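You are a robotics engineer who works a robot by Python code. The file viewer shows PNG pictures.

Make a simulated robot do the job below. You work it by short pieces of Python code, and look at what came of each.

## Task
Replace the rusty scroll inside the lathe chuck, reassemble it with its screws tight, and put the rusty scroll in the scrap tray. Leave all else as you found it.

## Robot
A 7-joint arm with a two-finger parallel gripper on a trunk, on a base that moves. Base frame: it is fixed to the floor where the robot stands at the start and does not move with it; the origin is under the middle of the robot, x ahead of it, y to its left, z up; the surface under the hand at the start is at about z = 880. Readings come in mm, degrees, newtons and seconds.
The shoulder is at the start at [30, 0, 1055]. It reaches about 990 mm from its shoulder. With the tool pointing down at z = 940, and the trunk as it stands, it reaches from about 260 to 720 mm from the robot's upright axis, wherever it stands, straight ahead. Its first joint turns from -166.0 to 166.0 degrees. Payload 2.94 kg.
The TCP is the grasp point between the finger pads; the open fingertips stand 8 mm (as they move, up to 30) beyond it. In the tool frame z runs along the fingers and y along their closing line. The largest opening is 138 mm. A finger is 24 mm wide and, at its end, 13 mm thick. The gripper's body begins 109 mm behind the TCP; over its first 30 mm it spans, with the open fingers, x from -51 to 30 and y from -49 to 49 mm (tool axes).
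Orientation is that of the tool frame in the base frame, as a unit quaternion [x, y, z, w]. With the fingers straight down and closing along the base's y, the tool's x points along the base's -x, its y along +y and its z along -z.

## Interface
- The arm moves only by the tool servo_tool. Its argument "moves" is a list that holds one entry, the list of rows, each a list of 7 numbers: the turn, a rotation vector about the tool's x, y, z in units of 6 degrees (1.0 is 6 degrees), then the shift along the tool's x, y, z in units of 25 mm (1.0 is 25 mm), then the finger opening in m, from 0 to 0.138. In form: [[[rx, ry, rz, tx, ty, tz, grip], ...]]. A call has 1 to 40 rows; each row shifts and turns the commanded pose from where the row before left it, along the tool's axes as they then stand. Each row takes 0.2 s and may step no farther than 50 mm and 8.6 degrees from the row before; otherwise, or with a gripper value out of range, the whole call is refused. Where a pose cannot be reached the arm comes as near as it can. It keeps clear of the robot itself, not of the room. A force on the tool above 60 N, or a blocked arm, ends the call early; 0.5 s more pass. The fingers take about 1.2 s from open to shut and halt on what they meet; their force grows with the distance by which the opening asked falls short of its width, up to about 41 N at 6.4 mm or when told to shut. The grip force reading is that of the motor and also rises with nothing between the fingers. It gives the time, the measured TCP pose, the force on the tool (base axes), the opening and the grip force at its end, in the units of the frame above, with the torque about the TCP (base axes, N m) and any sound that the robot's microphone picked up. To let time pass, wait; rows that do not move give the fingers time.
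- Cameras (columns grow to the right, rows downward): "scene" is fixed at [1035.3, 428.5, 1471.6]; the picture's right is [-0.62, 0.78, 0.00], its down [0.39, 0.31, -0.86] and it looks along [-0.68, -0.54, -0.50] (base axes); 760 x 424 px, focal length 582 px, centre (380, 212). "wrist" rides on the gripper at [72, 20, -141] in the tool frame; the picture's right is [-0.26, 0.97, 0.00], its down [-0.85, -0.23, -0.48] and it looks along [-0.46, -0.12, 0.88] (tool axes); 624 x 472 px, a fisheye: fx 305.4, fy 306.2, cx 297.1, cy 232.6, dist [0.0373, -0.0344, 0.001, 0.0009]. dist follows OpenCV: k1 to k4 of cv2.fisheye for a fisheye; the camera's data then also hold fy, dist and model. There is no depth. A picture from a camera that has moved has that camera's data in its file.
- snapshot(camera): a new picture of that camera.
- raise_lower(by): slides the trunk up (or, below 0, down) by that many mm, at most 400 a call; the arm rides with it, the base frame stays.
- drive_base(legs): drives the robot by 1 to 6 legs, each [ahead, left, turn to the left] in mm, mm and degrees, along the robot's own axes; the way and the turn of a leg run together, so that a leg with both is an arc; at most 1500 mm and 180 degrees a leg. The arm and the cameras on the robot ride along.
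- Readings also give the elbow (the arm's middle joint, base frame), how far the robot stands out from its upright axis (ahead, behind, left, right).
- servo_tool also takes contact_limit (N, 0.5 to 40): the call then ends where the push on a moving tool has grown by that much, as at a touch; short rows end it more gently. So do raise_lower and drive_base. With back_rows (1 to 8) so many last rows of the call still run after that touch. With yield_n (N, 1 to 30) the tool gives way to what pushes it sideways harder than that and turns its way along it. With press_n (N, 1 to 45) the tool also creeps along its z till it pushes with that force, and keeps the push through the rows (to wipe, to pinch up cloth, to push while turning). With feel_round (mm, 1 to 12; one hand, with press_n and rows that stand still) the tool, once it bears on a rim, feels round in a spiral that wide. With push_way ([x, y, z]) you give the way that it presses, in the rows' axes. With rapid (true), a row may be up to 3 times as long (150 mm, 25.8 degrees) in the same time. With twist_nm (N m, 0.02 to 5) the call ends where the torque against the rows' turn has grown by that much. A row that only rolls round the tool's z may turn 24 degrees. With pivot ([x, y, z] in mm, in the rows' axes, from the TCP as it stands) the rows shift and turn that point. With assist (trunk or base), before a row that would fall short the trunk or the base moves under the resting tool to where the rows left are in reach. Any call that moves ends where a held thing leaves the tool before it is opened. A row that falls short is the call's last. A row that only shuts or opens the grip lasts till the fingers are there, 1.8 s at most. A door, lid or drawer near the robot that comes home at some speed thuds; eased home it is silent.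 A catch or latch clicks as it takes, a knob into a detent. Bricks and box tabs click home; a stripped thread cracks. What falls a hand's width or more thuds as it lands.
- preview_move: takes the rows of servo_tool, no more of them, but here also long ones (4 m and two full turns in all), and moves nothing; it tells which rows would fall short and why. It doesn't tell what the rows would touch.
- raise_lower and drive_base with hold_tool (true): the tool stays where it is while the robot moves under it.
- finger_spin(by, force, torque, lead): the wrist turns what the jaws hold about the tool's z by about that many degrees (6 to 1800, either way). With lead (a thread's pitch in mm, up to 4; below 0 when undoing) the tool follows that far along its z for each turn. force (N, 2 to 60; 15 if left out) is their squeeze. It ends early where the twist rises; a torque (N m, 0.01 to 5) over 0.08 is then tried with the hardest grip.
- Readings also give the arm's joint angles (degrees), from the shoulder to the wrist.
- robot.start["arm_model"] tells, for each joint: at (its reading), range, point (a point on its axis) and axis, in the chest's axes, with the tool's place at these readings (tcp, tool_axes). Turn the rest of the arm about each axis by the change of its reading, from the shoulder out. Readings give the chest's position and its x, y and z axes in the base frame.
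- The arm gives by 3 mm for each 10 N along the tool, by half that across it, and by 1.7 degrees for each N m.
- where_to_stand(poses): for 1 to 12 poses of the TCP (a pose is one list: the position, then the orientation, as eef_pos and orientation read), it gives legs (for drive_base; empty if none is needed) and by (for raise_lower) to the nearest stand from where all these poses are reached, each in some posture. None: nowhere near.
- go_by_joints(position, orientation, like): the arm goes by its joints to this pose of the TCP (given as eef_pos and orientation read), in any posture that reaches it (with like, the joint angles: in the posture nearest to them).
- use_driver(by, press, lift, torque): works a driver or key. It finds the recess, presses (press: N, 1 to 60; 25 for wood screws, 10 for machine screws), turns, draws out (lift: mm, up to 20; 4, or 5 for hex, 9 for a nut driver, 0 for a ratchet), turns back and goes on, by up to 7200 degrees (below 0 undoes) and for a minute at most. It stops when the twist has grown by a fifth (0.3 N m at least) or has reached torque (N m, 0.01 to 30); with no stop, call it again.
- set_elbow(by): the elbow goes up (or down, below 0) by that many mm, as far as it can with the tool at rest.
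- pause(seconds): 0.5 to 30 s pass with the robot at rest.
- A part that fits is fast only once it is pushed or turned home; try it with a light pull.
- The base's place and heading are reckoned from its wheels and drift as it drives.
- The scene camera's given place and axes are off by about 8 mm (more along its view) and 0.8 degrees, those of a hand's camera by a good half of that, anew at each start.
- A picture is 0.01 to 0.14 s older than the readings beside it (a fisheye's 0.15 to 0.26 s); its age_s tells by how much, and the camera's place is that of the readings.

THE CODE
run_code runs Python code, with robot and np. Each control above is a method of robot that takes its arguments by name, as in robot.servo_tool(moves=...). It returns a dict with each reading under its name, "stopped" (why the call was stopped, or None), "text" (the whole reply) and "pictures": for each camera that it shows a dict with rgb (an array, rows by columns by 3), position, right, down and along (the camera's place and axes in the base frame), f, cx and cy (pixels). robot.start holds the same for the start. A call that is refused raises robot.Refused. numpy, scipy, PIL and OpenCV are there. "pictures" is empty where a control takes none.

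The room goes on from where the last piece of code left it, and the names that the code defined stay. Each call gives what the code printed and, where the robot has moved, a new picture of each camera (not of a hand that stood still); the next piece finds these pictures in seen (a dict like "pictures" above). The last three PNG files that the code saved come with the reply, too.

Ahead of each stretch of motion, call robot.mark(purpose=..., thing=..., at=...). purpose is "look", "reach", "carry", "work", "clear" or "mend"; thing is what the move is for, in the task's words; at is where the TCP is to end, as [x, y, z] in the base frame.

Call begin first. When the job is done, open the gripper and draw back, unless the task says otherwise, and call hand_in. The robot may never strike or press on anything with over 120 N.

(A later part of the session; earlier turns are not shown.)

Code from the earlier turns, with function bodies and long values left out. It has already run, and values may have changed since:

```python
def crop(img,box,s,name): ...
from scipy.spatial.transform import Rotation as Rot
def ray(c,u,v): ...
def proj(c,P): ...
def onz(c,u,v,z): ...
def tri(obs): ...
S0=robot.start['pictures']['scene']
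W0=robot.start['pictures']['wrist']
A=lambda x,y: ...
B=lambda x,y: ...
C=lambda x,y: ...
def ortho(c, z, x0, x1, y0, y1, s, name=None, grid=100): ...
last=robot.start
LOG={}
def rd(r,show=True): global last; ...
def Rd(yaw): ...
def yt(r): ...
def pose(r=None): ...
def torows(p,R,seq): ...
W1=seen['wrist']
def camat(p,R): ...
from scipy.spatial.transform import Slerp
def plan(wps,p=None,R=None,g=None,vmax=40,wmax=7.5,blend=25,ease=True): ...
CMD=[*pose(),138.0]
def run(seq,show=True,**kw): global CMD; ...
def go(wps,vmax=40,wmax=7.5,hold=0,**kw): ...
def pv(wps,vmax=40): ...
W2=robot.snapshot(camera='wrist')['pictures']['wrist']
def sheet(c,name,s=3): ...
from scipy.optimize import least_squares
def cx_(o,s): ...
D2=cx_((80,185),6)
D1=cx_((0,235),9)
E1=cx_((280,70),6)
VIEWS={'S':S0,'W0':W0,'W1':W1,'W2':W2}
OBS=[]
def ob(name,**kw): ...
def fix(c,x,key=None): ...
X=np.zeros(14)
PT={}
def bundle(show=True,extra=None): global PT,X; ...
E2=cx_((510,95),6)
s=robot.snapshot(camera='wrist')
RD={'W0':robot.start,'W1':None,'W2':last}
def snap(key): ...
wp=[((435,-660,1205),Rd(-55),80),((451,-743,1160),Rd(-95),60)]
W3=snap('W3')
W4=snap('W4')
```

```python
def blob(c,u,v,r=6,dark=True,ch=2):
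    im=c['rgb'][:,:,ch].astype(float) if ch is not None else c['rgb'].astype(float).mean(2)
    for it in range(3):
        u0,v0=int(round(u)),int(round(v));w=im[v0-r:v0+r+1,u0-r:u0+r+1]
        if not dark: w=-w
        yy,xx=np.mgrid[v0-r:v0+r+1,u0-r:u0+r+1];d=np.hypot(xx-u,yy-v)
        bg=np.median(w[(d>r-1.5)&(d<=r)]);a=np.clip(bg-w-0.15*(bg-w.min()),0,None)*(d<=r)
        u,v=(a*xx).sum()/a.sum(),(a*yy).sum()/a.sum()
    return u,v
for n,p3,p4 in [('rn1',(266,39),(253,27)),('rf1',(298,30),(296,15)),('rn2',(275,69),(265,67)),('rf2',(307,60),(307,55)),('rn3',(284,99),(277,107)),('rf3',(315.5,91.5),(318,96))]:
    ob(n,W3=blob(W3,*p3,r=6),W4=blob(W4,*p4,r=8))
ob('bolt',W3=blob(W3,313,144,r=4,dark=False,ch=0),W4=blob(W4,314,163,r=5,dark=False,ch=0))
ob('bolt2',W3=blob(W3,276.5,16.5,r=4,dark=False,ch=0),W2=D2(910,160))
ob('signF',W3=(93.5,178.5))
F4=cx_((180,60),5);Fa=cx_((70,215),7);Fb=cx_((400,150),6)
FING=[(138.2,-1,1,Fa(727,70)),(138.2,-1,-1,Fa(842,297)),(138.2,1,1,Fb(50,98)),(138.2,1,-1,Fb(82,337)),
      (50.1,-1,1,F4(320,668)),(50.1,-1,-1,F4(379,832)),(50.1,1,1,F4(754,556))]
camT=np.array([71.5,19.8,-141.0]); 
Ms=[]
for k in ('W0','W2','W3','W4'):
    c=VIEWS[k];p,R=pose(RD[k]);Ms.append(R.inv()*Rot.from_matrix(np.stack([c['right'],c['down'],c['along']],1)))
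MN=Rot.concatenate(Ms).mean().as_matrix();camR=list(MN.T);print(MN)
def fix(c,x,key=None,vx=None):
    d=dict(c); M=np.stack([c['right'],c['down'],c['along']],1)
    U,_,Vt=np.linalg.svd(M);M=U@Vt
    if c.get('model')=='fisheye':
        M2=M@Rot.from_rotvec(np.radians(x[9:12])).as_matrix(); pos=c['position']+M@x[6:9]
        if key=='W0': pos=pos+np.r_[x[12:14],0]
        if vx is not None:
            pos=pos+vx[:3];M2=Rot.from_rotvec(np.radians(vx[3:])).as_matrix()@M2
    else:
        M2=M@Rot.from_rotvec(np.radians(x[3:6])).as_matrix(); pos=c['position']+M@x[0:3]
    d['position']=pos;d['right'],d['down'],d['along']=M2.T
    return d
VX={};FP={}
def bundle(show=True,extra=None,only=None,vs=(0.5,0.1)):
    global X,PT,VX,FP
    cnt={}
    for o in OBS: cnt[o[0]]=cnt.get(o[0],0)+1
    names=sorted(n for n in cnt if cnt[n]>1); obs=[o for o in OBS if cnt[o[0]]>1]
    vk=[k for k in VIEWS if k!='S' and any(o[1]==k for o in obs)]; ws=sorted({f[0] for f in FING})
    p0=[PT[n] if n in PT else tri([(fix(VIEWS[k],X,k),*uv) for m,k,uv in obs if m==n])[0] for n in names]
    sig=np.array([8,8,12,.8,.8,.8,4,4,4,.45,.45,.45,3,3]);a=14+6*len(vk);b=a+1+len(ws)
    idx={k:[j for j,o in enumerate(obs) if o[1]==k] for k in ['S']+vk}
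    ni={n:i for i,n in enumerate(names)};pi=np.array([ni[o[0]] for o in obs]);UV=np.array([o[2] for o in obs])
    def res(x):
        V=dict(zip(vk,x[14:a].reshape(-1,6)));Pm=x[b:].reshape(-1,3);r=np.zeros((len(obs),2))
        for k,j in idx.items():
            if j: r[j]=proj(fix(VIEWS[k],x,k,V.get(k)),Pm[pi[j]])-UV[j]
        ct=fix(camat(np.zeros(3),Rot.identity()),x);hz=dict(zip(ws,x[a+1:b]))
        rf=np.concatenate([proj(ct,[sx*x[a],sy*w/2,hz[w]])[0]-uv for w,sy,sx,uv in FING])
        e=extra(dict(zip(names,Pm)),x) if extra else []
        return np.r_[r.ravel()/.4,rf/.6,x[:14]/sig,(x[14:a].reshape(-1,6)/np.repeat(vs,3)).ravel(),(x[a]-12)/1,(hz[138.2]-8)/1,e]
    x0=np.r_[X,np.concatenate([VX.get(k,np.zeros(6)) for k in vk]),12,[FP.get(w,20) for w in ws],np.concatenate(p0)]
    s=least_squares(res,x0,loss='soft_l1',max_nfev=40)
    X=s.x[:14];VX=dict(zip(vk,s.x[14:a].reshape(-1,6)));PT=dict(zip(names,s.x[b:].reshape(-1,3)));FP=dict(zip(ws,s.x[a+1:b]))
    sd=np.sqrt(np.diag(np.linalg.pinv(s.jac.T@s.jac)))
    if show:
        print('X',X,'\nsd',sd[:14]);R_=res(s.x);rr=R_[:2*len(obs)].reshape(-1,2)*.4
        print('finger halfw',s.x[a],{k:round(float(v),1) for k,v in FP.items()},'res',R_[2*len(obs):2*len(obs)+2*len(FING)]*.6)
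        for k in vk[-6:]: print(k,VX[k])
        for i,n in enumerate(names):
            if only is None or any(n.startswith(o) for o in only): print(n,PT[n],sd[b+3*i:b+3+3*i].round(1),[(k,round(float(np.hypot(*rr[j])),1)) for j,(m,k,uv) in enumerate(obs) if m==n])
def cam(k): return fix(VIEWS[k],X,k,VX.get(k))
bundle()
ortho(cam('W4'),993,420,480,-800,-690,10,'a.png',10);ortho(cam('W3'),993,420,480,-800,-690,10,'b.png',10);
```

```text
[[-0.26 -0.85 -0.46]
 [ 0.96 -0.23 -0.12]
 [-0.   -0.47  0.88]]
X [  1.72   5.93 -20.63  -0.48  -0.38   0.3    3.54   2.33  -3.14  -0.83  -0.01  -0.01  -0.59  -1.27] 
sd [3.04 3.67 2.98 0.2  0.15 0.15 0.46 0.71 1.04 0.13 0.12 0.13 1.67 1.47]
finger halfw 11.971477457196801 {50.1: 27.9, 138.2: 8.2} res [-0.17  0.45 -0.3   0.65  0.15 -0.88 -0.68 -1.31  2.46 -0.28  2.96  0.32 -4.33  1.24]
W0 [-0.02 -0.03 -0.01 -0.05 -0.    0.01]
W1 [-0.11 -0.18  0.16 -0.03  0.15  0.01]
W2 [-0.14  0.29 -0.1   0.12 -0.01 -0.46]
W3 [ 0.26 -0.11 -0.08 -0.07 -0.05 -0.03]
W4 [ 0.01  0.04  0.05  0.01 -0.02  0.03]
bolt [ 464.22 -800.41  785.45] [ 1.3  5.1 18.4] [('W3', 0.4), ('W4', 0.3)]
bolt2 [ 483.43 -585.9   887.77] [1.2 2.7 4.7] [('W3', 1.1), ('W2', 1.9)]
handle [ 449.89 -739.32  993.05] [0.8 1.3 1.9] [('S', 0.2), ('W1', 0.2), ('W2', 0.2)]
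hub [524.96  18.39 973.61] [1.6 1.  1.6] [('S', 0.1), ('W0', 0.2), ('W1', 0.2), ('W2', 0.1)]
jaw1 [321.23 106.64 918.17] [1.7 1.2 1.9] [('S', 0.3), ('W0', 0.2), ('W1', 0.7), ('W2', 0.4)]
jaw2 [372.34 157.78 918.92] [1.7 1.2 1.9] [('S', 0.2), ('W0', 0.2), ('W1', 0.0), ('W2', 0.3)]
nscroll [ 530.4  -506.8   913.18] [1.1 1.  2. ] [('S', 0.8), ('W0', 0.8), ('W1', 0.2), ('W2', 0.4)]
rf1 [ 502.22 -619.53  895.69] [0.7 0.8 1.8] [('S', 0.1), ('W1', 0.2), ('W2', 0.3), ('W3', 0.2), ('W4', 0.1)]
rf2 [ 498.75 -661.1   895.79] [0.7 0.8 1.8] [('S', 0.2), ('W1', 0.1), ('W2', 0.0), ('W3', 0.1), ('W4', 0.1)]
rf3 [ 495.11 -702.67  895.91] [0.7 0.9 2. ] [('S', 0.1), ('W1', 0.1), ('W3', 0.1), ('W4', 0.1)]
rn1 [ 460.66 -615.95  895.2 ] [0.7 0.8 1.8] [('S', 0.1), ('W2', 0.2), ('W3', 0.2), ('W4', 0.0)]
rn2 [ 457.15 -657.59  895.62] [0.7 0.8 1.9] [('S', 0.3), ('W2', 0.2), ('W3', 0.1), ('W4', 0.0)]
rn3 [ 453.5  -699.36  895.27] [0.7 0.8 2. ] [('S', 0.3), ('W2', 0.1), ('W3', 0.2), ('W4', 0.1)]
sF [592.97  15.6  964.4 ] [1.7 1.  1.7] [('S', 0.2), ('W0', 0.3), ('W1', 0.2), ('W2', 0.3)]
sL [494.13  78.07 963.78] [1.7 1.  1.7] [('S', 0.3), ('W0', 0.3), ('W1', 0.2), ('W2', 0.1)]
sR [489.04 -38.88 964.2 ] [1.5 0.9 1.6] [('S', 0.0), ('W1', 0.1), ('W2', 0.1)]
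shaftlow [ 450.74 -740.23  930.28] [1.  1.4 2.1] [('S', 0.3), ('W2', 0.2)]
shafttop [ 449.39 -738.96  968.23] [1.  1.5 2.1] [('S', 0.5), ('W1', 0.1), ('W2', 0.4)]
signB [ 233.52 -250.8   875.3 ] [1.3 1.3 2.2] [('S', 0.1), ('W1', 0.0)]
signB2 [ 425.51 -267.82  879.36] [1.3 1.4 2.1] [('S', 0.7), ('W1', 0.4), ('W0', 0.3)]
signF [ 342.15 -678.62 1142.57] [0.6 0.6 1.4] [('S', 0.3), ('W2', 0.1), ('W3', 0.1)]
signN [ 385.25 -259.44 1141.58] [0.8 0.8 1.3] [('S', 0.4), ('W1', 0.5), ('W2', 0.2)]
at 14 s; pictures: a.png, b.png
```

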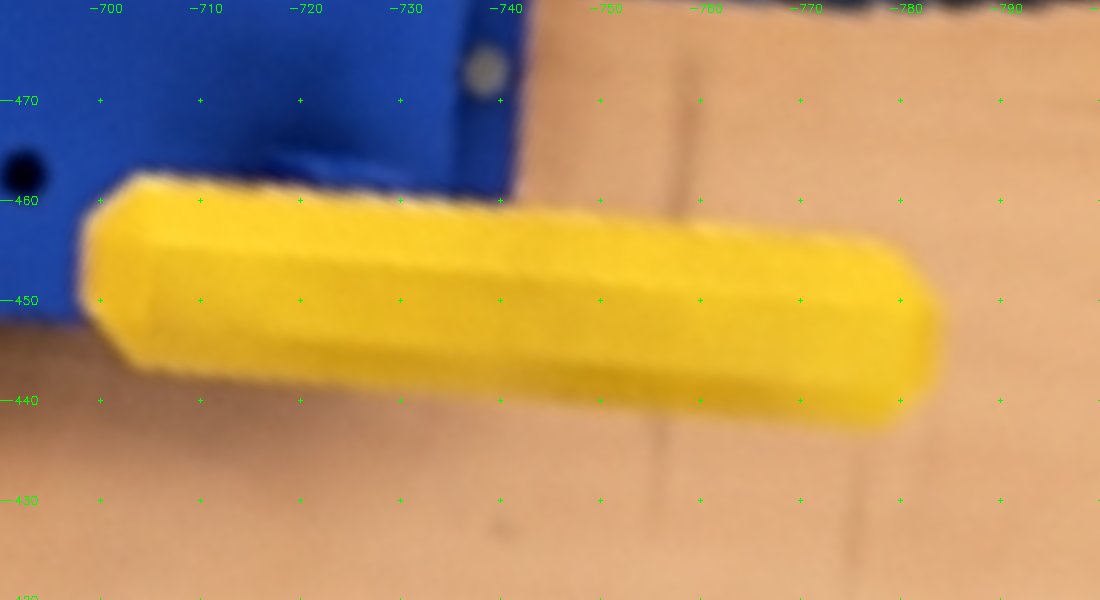

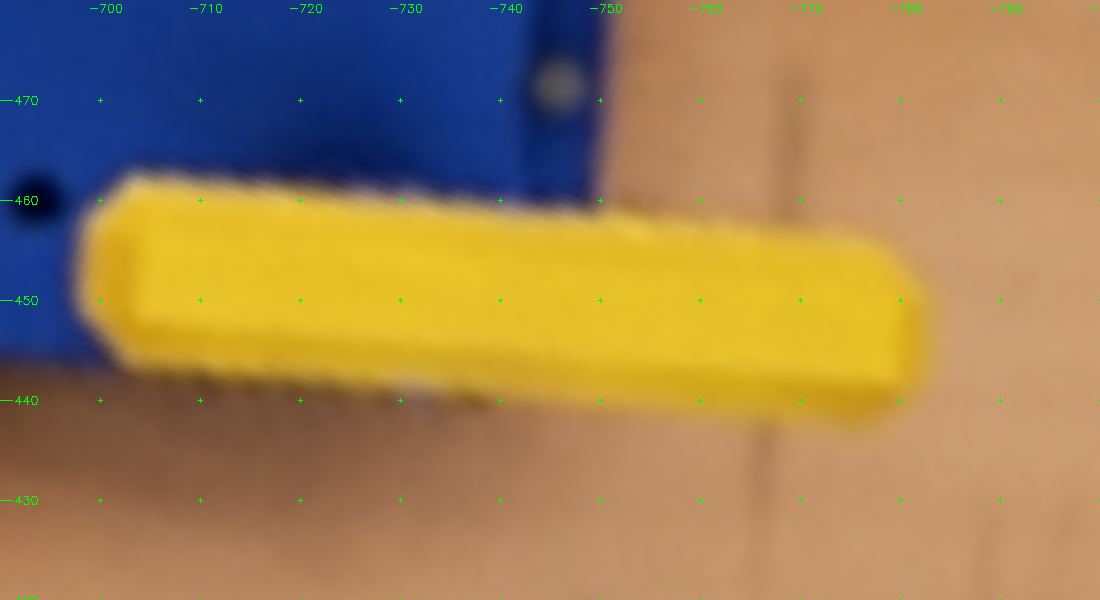

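```python
def est(c=None):
    "tool pose: mean of the pose reading and of the hand camera's reading"
    c=c or robot.snapshot(camera='wrist')['pictures']['wrist']
    p,R=pose(); M=np.stack([c['right'],c['down'],c['along']],1)
    R2=Rot.from_matrix(M@MN.T); Rm=Rot.concatenate([R,R2]).mean()
    return (p+c['position']-Rm.apply(camT))/2,Rm
def sync():
    global CMD
    p,R=est(); print('sync: cmd was off by',p-CMD[0],np.degrees((R*CMD[1].inv()).as_rotvec())); CMD=[p,R,CMD[2]]
OBS[:]=[o for o in OBS if o[0]!='bolt']
sync()
KEY=np.array([449.8,-739.8,1005.])
go([(KEY,Rd(-95),32)],vmax=25,hold=1); W5=snap('W5'); print(est(W5)[0]-KEY)
crop(W5['rgb'],(200,80,420,320),5,'a.png')
```

```text
sync: cmd was off by [ 1.95 -1.99 -1.92] [ 0.03 -0.24 -0.12]
t 15.0 pos [449.0, -738.2, 1005.1] yaw/tilt [-94.94   0.08   0.08] F [0.9, 0.2, -0.1] T [0.03, 0.02, -0.01] w 31.7 g 0.0 stopped: None
   err [-0.8  1.6  0.1] J [25.5, 64.6, -51.6, 57.6, 46.9, 75.9, 26.6] elbow [296.3, -426.7, 1344.1]
W5 cam-eef [  72.7    20.12 -142.17] cam-cmd [  74.03   18.92 -142.4 ]
[-0.69  2.16  0.71]
at 15 s; pictures: scene, wrist, a.png
```

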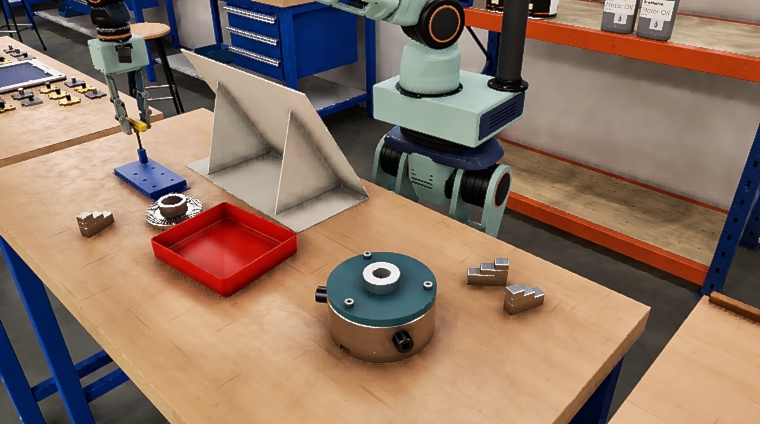

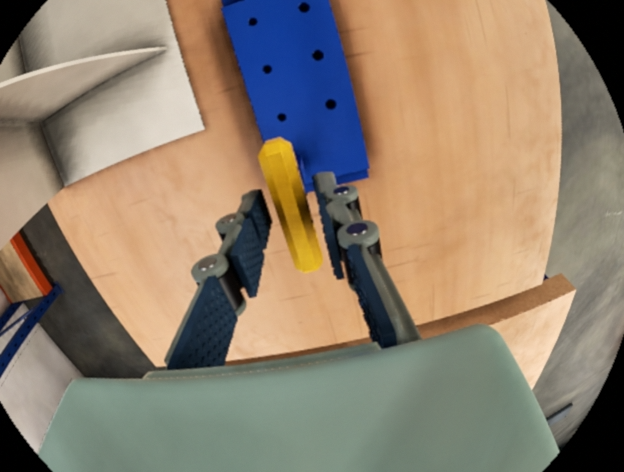

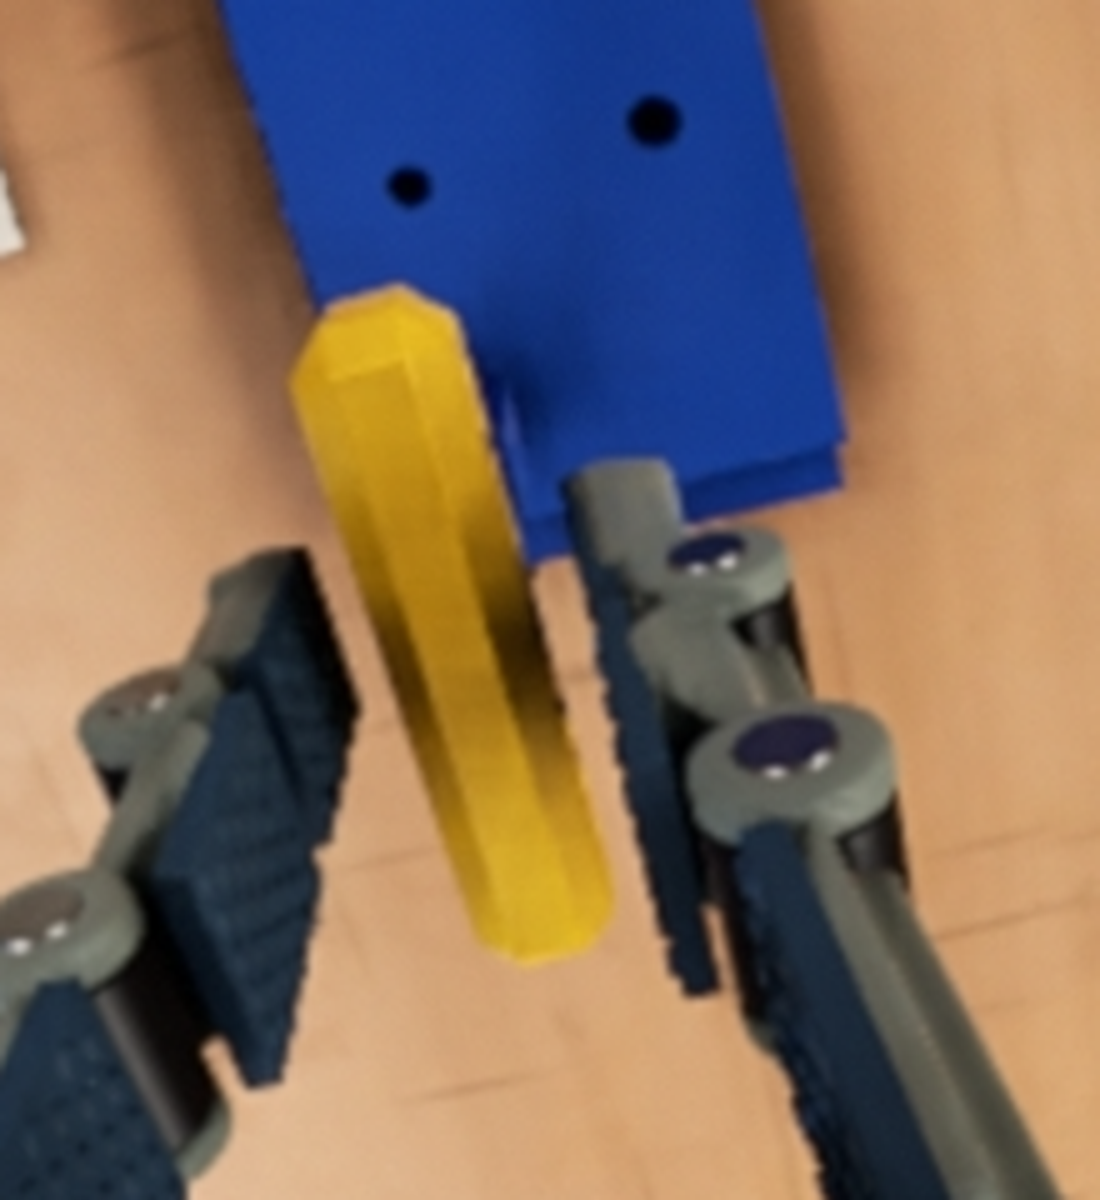

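```python
for n,p in dict(rn1=(253,21),rf1=(304,7),rn2=(267,69),rf2=(318,55),rn3=(281,117),rf3=(330,104)).items():
    if n!='rf1': ob(n,W5=blob(W5,*p,r=9))
F5=cx_((200,80),5)
FING+=[(31.7,-1,1,F5(305,546)),(31.7,-1,-1,F5(360,708)),(31.7,1,1,F5(560,482))]
import inspect
GAP={}
def bundle(show=True,extra=None,only=None,vs=(0.6,0.1),fixed=()):
    global X,PT,VX,FP,GAP
    cnt={}
    for o in OBS: cnt[o[0]]=cnt.get(o[0],0)+1
    names=sorted(n for n in cnt if cnt[n]>1); obs=[o for o in OBS if cnt[o[0]]>1]
    vk=[k for k in VIEWS if k!='S' and any(o[1]==k for o in obs)]; ws=sorted({f[0] for f in FING})
    p0=[PT[n] if n in PT else tri([(fix(VIEWS[k],X,k),*uv) for m,k,uv in obs if m==n])[0] for n in names]
    sig=np.array([8,8,12,.8,.8,.8,4,4,4,.45,.45,.45,3,3]);a=14+6*len(vk);m_=len(ws);b=a+1+2*m_
    idx={k:[j for j,o in enumerate(obs) if o[1]==k] for k in ['S']+vk}
    ni={n:i for i,n in enumerate(names)};pi=np.array([ni[o[0]] for o in obs]);UV=np.array([o[2] for o in obs])
    def res(x):
        V=dict(zip(vk,x[14:a].reshape(-1,6)));Pm=x[b:].reshape(-1,3);r=np.zeros((len(obs),2))
        for k,j in idx.items():
            if j: r[j]=proj(fix(VIEWS[k],x,k,V.get(k)),Pm[pi[j]])-UV[j]
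        ct=fix(camat(np.zeros(3),Rot.identity()),x);hz=dict(zip(ws,x[a+1:a+1+m_]));gp=dict(zip(ws,x[a+1+m_:b]))
        rf=np.concatenate([proj(ct,[sx*x[a],sy*(w+gp[w])/2,hz[w]])[0]-uv for w,sy,sx,uv in FING])
        e=extra(dict(zip(names,Pm)),x) if extra else []
        return np.r_[r.ravel()/.4,rf/.7,x[:14]/sig,(x[14:a].reshape(-1,6)/np.repeat(vs,3)).ravel(),(x[a]-12)/1,(hz[138.2]-8)/1,x[a+1+m_:b]/2.5,e]
    x0=np.r_[X,np.concatenate([VX.get(k,np.zeros(6)) for k in vk]),12,[FP.get(w,25) for w in ws],[GAP.get(w,0) for w in ws],np.concatenate(p0)]
    s=least_squares(res,x0,loss='soft_l1',max_nfev=40)
    X=s.x[:14];VX=dict(zip(vk,s.x[14:a].reshape(-1,6)));PT.update(zip(names,s.x[b:].reshape(-1,3)));FP=dict(zip(ws,s.x[a+1:a+1+m_]));GAP=dict(zip(ws,s.x[a+1+m_:b]))
    sd=np.sqrt(np.diag(np.linalg.pinv(s.jac.T@s.jac)))
    if show:
        print('X',X,'\nsd',sd[:14]);R_=res(s.x);rr=R_[:2*len(obs)].reshape(-1,2)*.4
        print('finger halfw',s.x[a],{k:(round(float(v),1),round(float(GAP[k]),1)) for k,v in FP.items()},'res',R_[2*len(obs):2*len(obs)+2*len(FING)]*.7)
        for k in vk[-6:]: print(k,VX[k])
        for i,n in enumerate(names):
            if only is None or any(n.startswith(o) for o in only): print(n,PT[n],sd[b+3*i:b+3+3*i].round(1),[(k,round(float(np.hypot(*rr[j])),1)) for j,(m,k,uv) in enumerate(obs) if m==n])
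bundle(only=['r','s','h'])
def toolcam(c=None):
    ct=fix(camat(np.zeros(3),Rot.identity()),X)
    if c is not None: ct['rgb']=c['rgb']
    return ct
print(toolcam()['position'])
ortho(toolcam(W5),13,-55,55,-30,30,9,'a.png',10);
```

```text
X [  2.48   5.41 -19.72  -0.49  -0.41   0.24   3.31   2.24  -2.95  -0.81   0.01  -0.03  -0.76  -1.38] 
sd [3.32 4.19 3.04 0.2  0.16 0.15 0.43 0.7  1.87 0.13 0.12 0.13 1.68 1.56]
finger halfw 11.752914956096223 {31.7: (29.6, 0.4), 50.1: (29.6, 4.6), 138.2: (8.2, -0.4)} res [ 0.34  0.93 -0.08  0.59  0.3  -0.15 -0.64 -1.28 -0.23  0.17  0.04 -0.13 -0.47  0.02 -0.04 -0.09  0.34  0.59  0.01 -0.61]
W0 [-0.03 -0.05  0.05 -0.06 -0.01  0.02]
W1 [-0.16 -0.2   0.22 -0.02  0.14  0.02]
W2 [-0.1   0.56 -0.19  0.15 -0.03 -0.44]
W3 [ 0.37  0.06 -0.24 -0.03 -0.06 -0.01]
W4 [ 0.16  0.32 -0.05  0.05 -0.02  0.01]
W5 [-0.22 -1.25  0.22 -0.09  0.03 -0.  ]
handle [ 450.02 -738.75  992.73] [0.8 1.4 2.4] [('S', 0.2), ('W1', 0.2), ('W2', 0.2)]
hub [524.43  18.56 973.82] [1.7 1.1 2.3] [('S', 0.1), ('W0', 0.2), ('W1', 0.2), ('W2', 0.1)]
rf1 [ 502.26 -618.87  895.54] [0.7 0.9 2.3] [('S', 0.1), ('W1', 0.2), ('W2', 0.3), ('W3', 0.2), ('W4', 0.1)]
rf2 [ 498.76 -660.39  895.63] [0.6 0.9 2.3] [('S', 0.3), ('W1', 0.1), ('W2', 0.1), ('W3', 0.1), ('W4', 0.1), ('W5', 0.1)]
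rf3 [ 495.18 -701.88  895.7 ] [0.6 1.  2.4] [('S', 0.1), ('W1', 0.1), ('W3', 0.1), ('W4', 0.1), ('W5', 0.1)]
rn1 [ 460.75 -615.38  894.98] [0.6 0.9 2.3] [('S', 0.2), ('W2', 0.2), ('W3', 0.1), ('W4', 0.1), ('W5', 0.1)]
rn2 [ 457.21 -656.95  895.45] [0.6 0.9 2.3] [('S', 0.3), ('W2', 0.2), ('W3', 0.1), ('W4', 0.0), ('W5', 0.0)]
rn3 [ 453.67 -698.59  895.08] [0.6 0.9 2.4] [('S', 0.3), ('W2', 0.1), ('W3', 0.2), ('W4', 0.1), ('W5', 0.2)]
sF [592.37  15.81 964.6 ] [1.8 1.2 2.4] [('S', 0.2), ('W0', 0.3), ('W1', 0.2), ('W2', 0.3)]
sL [493.58  78.16 964.06] [1.8 1.1 2.3] [('S', 0.3), ('W0', 0.3), ('W1', 0.2), ('W2', 0.1)]
sR [488.6  -38.69 964.41] [1.5 1.  2.3] [('S', 0.0), ('W1', 0.1), ('W2', 0.1)]
shaftlow [ 450.87 -739.62  930.01] [0.9 1.5 2.5] [('S', 0.3), ('W2', 0.2)]
shafttop [ 449.52 -738.38  967.92] [0.9 1.6 2.5] [('S', 0.5), ('W1', 0.1), ('W2', 0.4)]
signB [ 233.45 -250.59  875.46] [1.3 1.4 2.6] [('S', 0.1), ('W1', 0.1)]
signB2 [ 425.29 -267.45  879.5 ] [1.3 1.5 2.6] [('S', 0.7), ('W1', 0.4), ('W0', 0.3)]
signF [ 342.28 -678.31 1142.24] [0.7 0.7 1.9] [('S', 0.3), ('W2', 0.2), ('W3', 0.1)]
signN [ 385.1  -259.24 1141.48] [0.9 0.9 1.9] [('S', 0.4), ('W1', 0.5), ('W2', 0.2)]
[  70.08   22.84 -144.66]
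at 15 s; pictures: a.png
```

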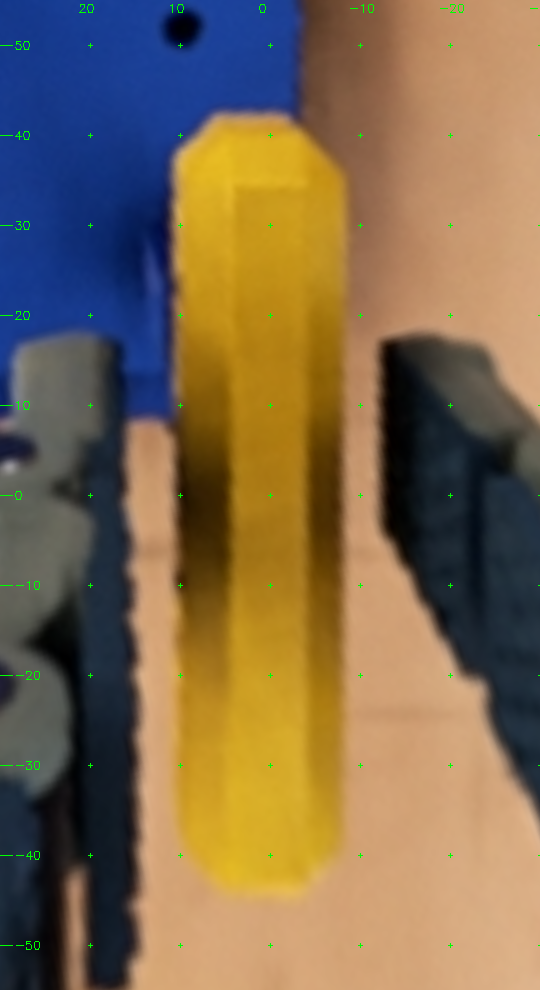

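```python
def plan(wps,p=None,R=None,g=None,vmax=40,wmax=7.5,ease=True):
    if p is None: p,R=CMD[0],CMD[1]
    if g is None: g=CMD[2]
    P=[np.array(p,float)];Rs=[R];G=[g]
    for q,Q,gg in wps:
        P.append(np.array(q,float));Rs.append(Rs[-1] if Q is None else Q);G.append(G[-1] if gg is None else gg)
    L=[max(np.linalg.norm(P[i+1]-P[i])/vmax,np.degrees((Rs[i].inv()*Rs[i+1]).magnitude())/wmax,1e-3) for i in range(len(P)-1)]
    s=np.r_[0,np.cumsum(L)];T=s[-1]
    if ease:
        n=int(np.ceil(T+1.0)) if T>1 else (2 if T>0.5 else 1)
        v=np.ones(n)
        if n>=3: v[0]=0.5;v[-1]=0.5
    else:
        n=max(1,int(np.ceil(T-1e-9)));v=np.ones(n)
    t=np.cumsum(v)/v.sum()*T; t[-1]=T
    sl=Slerp(s,Rot.concatenate(Rs));P=np.array(P)
    return [(np.array([np.interp(x,s,P[:,k]) for k in range(3)]),sl(min(x,s[-1])),float(G[int(np.clip(np.searchsorted(s,x-1e-9),1,len(s)-1))])) for x in t]
def grip(g,hold=1,**kw): return run([(CMD[0],CMD[1],g)]*(1+hold),**kw)
def rel(d): return CMD[0]+np.array(d,float)
go([(rel([1.2,0,0]),None,32)]); grip(0)
KEYGRASP=est(); KEYCMD=CMD[0].copy(); print(KEYGRASP[0]); W6=snap('W6')
robot.mark(purpose='carry',thing='hex key',at=[488.6,-38.7,1085])
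go([(rel([0,0,20]),None,0),(rel([0,0,85]),None,0)],vmax=20,hold=1); W7=snap('W7'); S7=robot.snapshot(camera='scene')['pictures']['scene']
crop(W7['rgb'],(200,80,420,320),5,'a.png');crop(S7['rgb'],(70,40,200,200),6,'b.png')
```

```text
t 15.7 pos [449.2, -738.6, 1006.8] yaw/tilt [-95.11   0.08   0.08] F [0.6, -0.3, -0.4] T [-0.03, 0.01, -0.04] w 31.7 g 0.1 stopped: None
   err [-1.8  1.2  1.8] J [25.6, 64.7, -51.6, 57.3, 46.9, 76.0, 26.8] elbow [297.4, -428.2, 1337.7]
t 16.6 pos [449.0, -738.3, 1006.8] yaw/tilt [-95.11  -0.08   0.08] F [-0.5, -0.4, 0.2] T [0.0, 0.04, -0.02] w 18.0 g 40.7 stopped: None
   err [-2.   1.5  1.8] J [25.6, 64.7, -51.6, 57.3, 46.9, 76.1, 26.8] elbow [296.2, -429.0, 1338.6]
[ 448.81 -738.3  1006.43]
W6 cam-eef [  71.72   19.41 -140.13] cam-cmd [  72.81   17.62 -142.  ]
t 18.3 pos [448.4, -740.9, 1091.0] yaw/tilt [-94.94  -0.15   0.17] F [-0.1, -0.3, -0.8] T [0.01, -0.02, 0.01] w 18.0 g 40.9 stopped: None
   err [-2.6 -1.1  1. ] J [27.5, 59.9, -52.5, 50.3, 43.4, 85.3, 29.9] elbow [280.7, -430.0, 1368.4]
W7 cam-eef [  74.1    19.8  -142.26] cam-cmd [  72.41   17.66 -143.4 ]
at 18 s; pictures: scene, wrist, a.png, b.png
```

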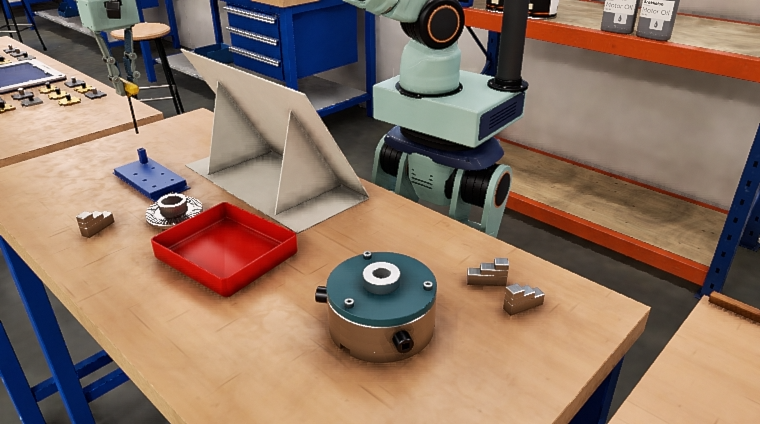

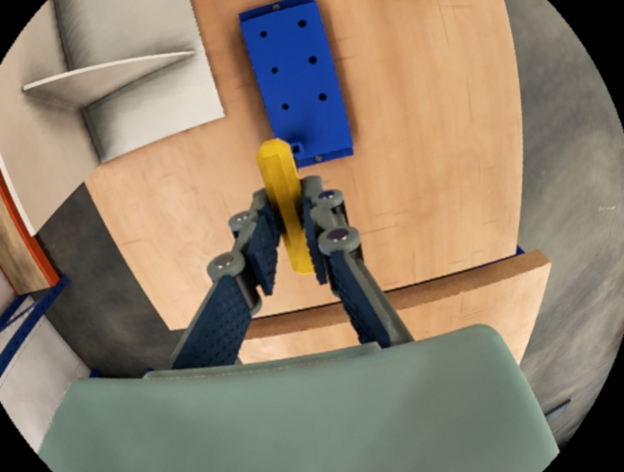

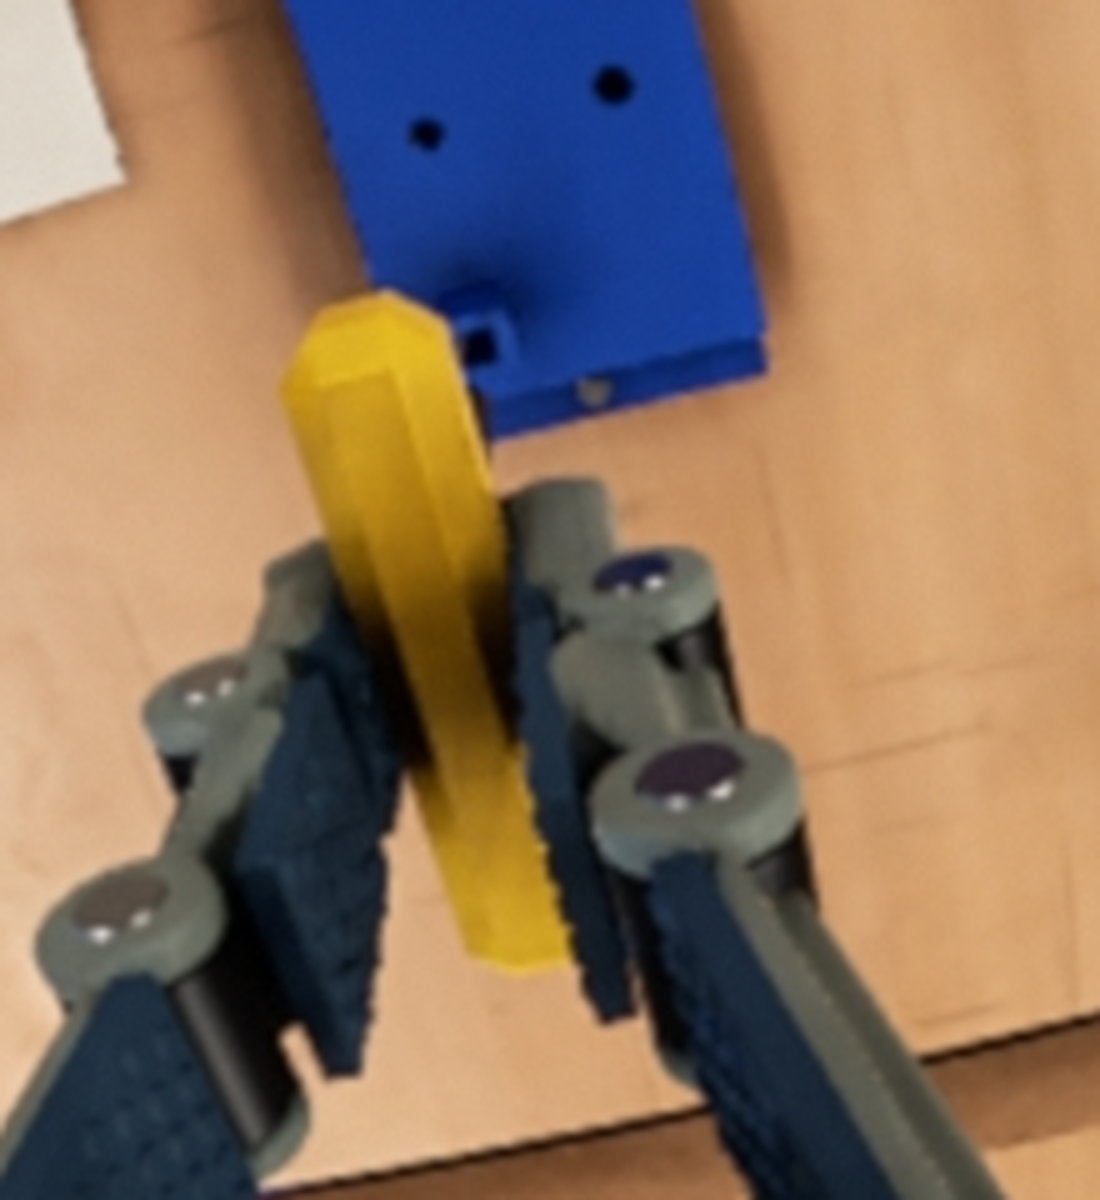

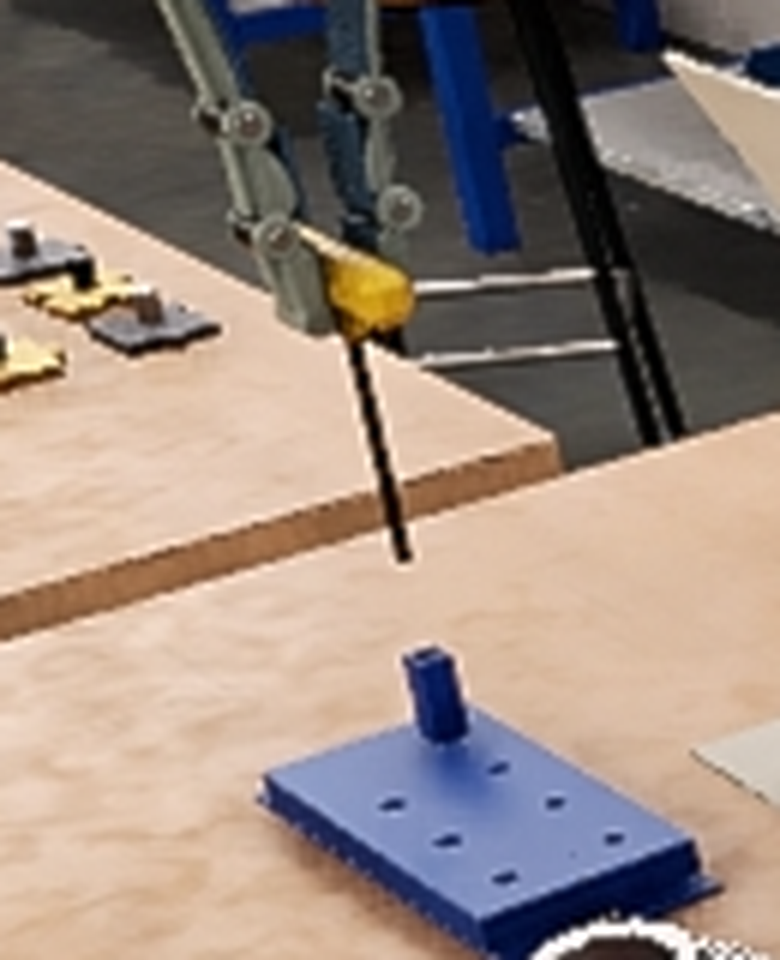

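```python
def scam(c): return fix(c,X)
def snaps(): return robot.snapshot(camera='scene')['pictures']['scene']
p7,R7=est(W7);print(p7)
Sb=cx_((70,40),6)
o,d=ray(scam(S7),*Sb(404,563))
for L in (95,100,105,110,115): print(L,proj(scam(S7),p7+R7.apply([0,0,L])),proj(toolcam(),[[0,0,L],[0,2.7,L]]).ravel())
print(Sb(404,563),F5(478,388),F5(487,395))
for n,p in dict(rn1=(264,34),rf1=(302,23),rn2=(275,70),rf2=(312,60),rn3=(285,106),rf3=(322,97)).items(): ob(n,W7=blob(W7,*p,r=7))
ob('holder',W7=F5(479,346),S=Sb(427,656))
bundle(only=['ho','rn3'])
wp=[((515,-610,1125),Rd(-88),0),((540,-350,1130),Rd(-75),0),((530,-55,1125),Rd(-60),0)]
pv(wp)
go(wp,hold=1);W8=snap('W8');S8=snaps()
crop(W8['rgb'],(170,0,430,200),6,'a.png');crop(S8['rgb'],(290,120,470,330),5,'b.png')
```

```text
[ 448.49 -739.69 1091.68]
95 [[134.75 120.33]] [292.37 167.98 295.57 167.15]
100 [[135.26 122.45]] [292.45 166.22 295.59 165.39]
105 [[135.77 124.57]] [292.53 164.51 295.61 163.7 ]
110 [[136.28 126.67]] [292.61 162.87 295.64 162.08]
115 [[136.78 128.77]] [292.68 161.29 295.66 160.51]
(136.83333333333331, 133.33333333333331) (295.1, 157.1) (296.9, 158.5)
X [  2.67   5.18 -19.41  -0.49  -0.41   0.23   3.3    2.25  -3.03  -0.81   0.02  -0.01  -0.75  -1.48] 
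sd [3.33 4.17 3.04 0.2  0.15 0.15 0.43 0.7  1.87 0.13 0.12 0.13 1.69 1.57]
finger halfw 11.754467804569355 {31.7: (29.6, 0.4), 50.1: (29.7, 4.6), 138.2: (8.2, -0.3)} res [ 0.34  0.97 -0.08  0.62  0.29 -0.16 -0.64 -1.3  -0.24  0.19  0.04 -0.14 -0.48  0.01 -0.05 -0.09  0.34  0.58 -0.   -0.61]
W1 [-0.16 -0.19  0.23 -0.02  0.14  0.03]
W2 [-0.11  0.6  -0.19  0.15 -0.02 -0.43]
W3 [ 0.28  0.15 -0.23 -0.01 -0.04 -0.01]
W4 [ 0.04  0.44  0.02  0.06 -0.01  0.01]
W5 [-0.35 -1.06  0.3  -0.08  0.04 -0.  ]
W7 [ 0.34 -0.21 -0.18 -0.04 -0.06 -0.02]
holder [ 450.29 -740.    928.5 ] [0.7 1.1 2.5] [('W7', 0.1), ('S', 0.3)]
rn3 [ 453.48 -698.34  895.25] [0.6 0.9 2.4] [('S', 0.4), ('W2', 0.1), ('W3', 0.2), ('W4', 0.1), ('W5', 0.2), ('W7', 0.1)]
every row is in reach
t 22.5 pos [526.8, -51.0, 1126.6] yaw/tilt [-60.1   -0.18   0.37] F [0.5, 0.5, -1.2] T [-0.01, -0.07, -0.05] w 18.0 g 40.9 stopped: None
   err [-3.2  4.   1.6] J [-53.8, 42.4, -54.0, 78.6, 34.6, 76.1, 59.1] elbow [177.4, -66.9, 1456.7]
W8 cam-eef [  70.91   20.76 -141.28] cam-cmd [  74.92   20.04 -143.4 ]
at 23 s; pictures: scene, wrist, a.png, b.png
```

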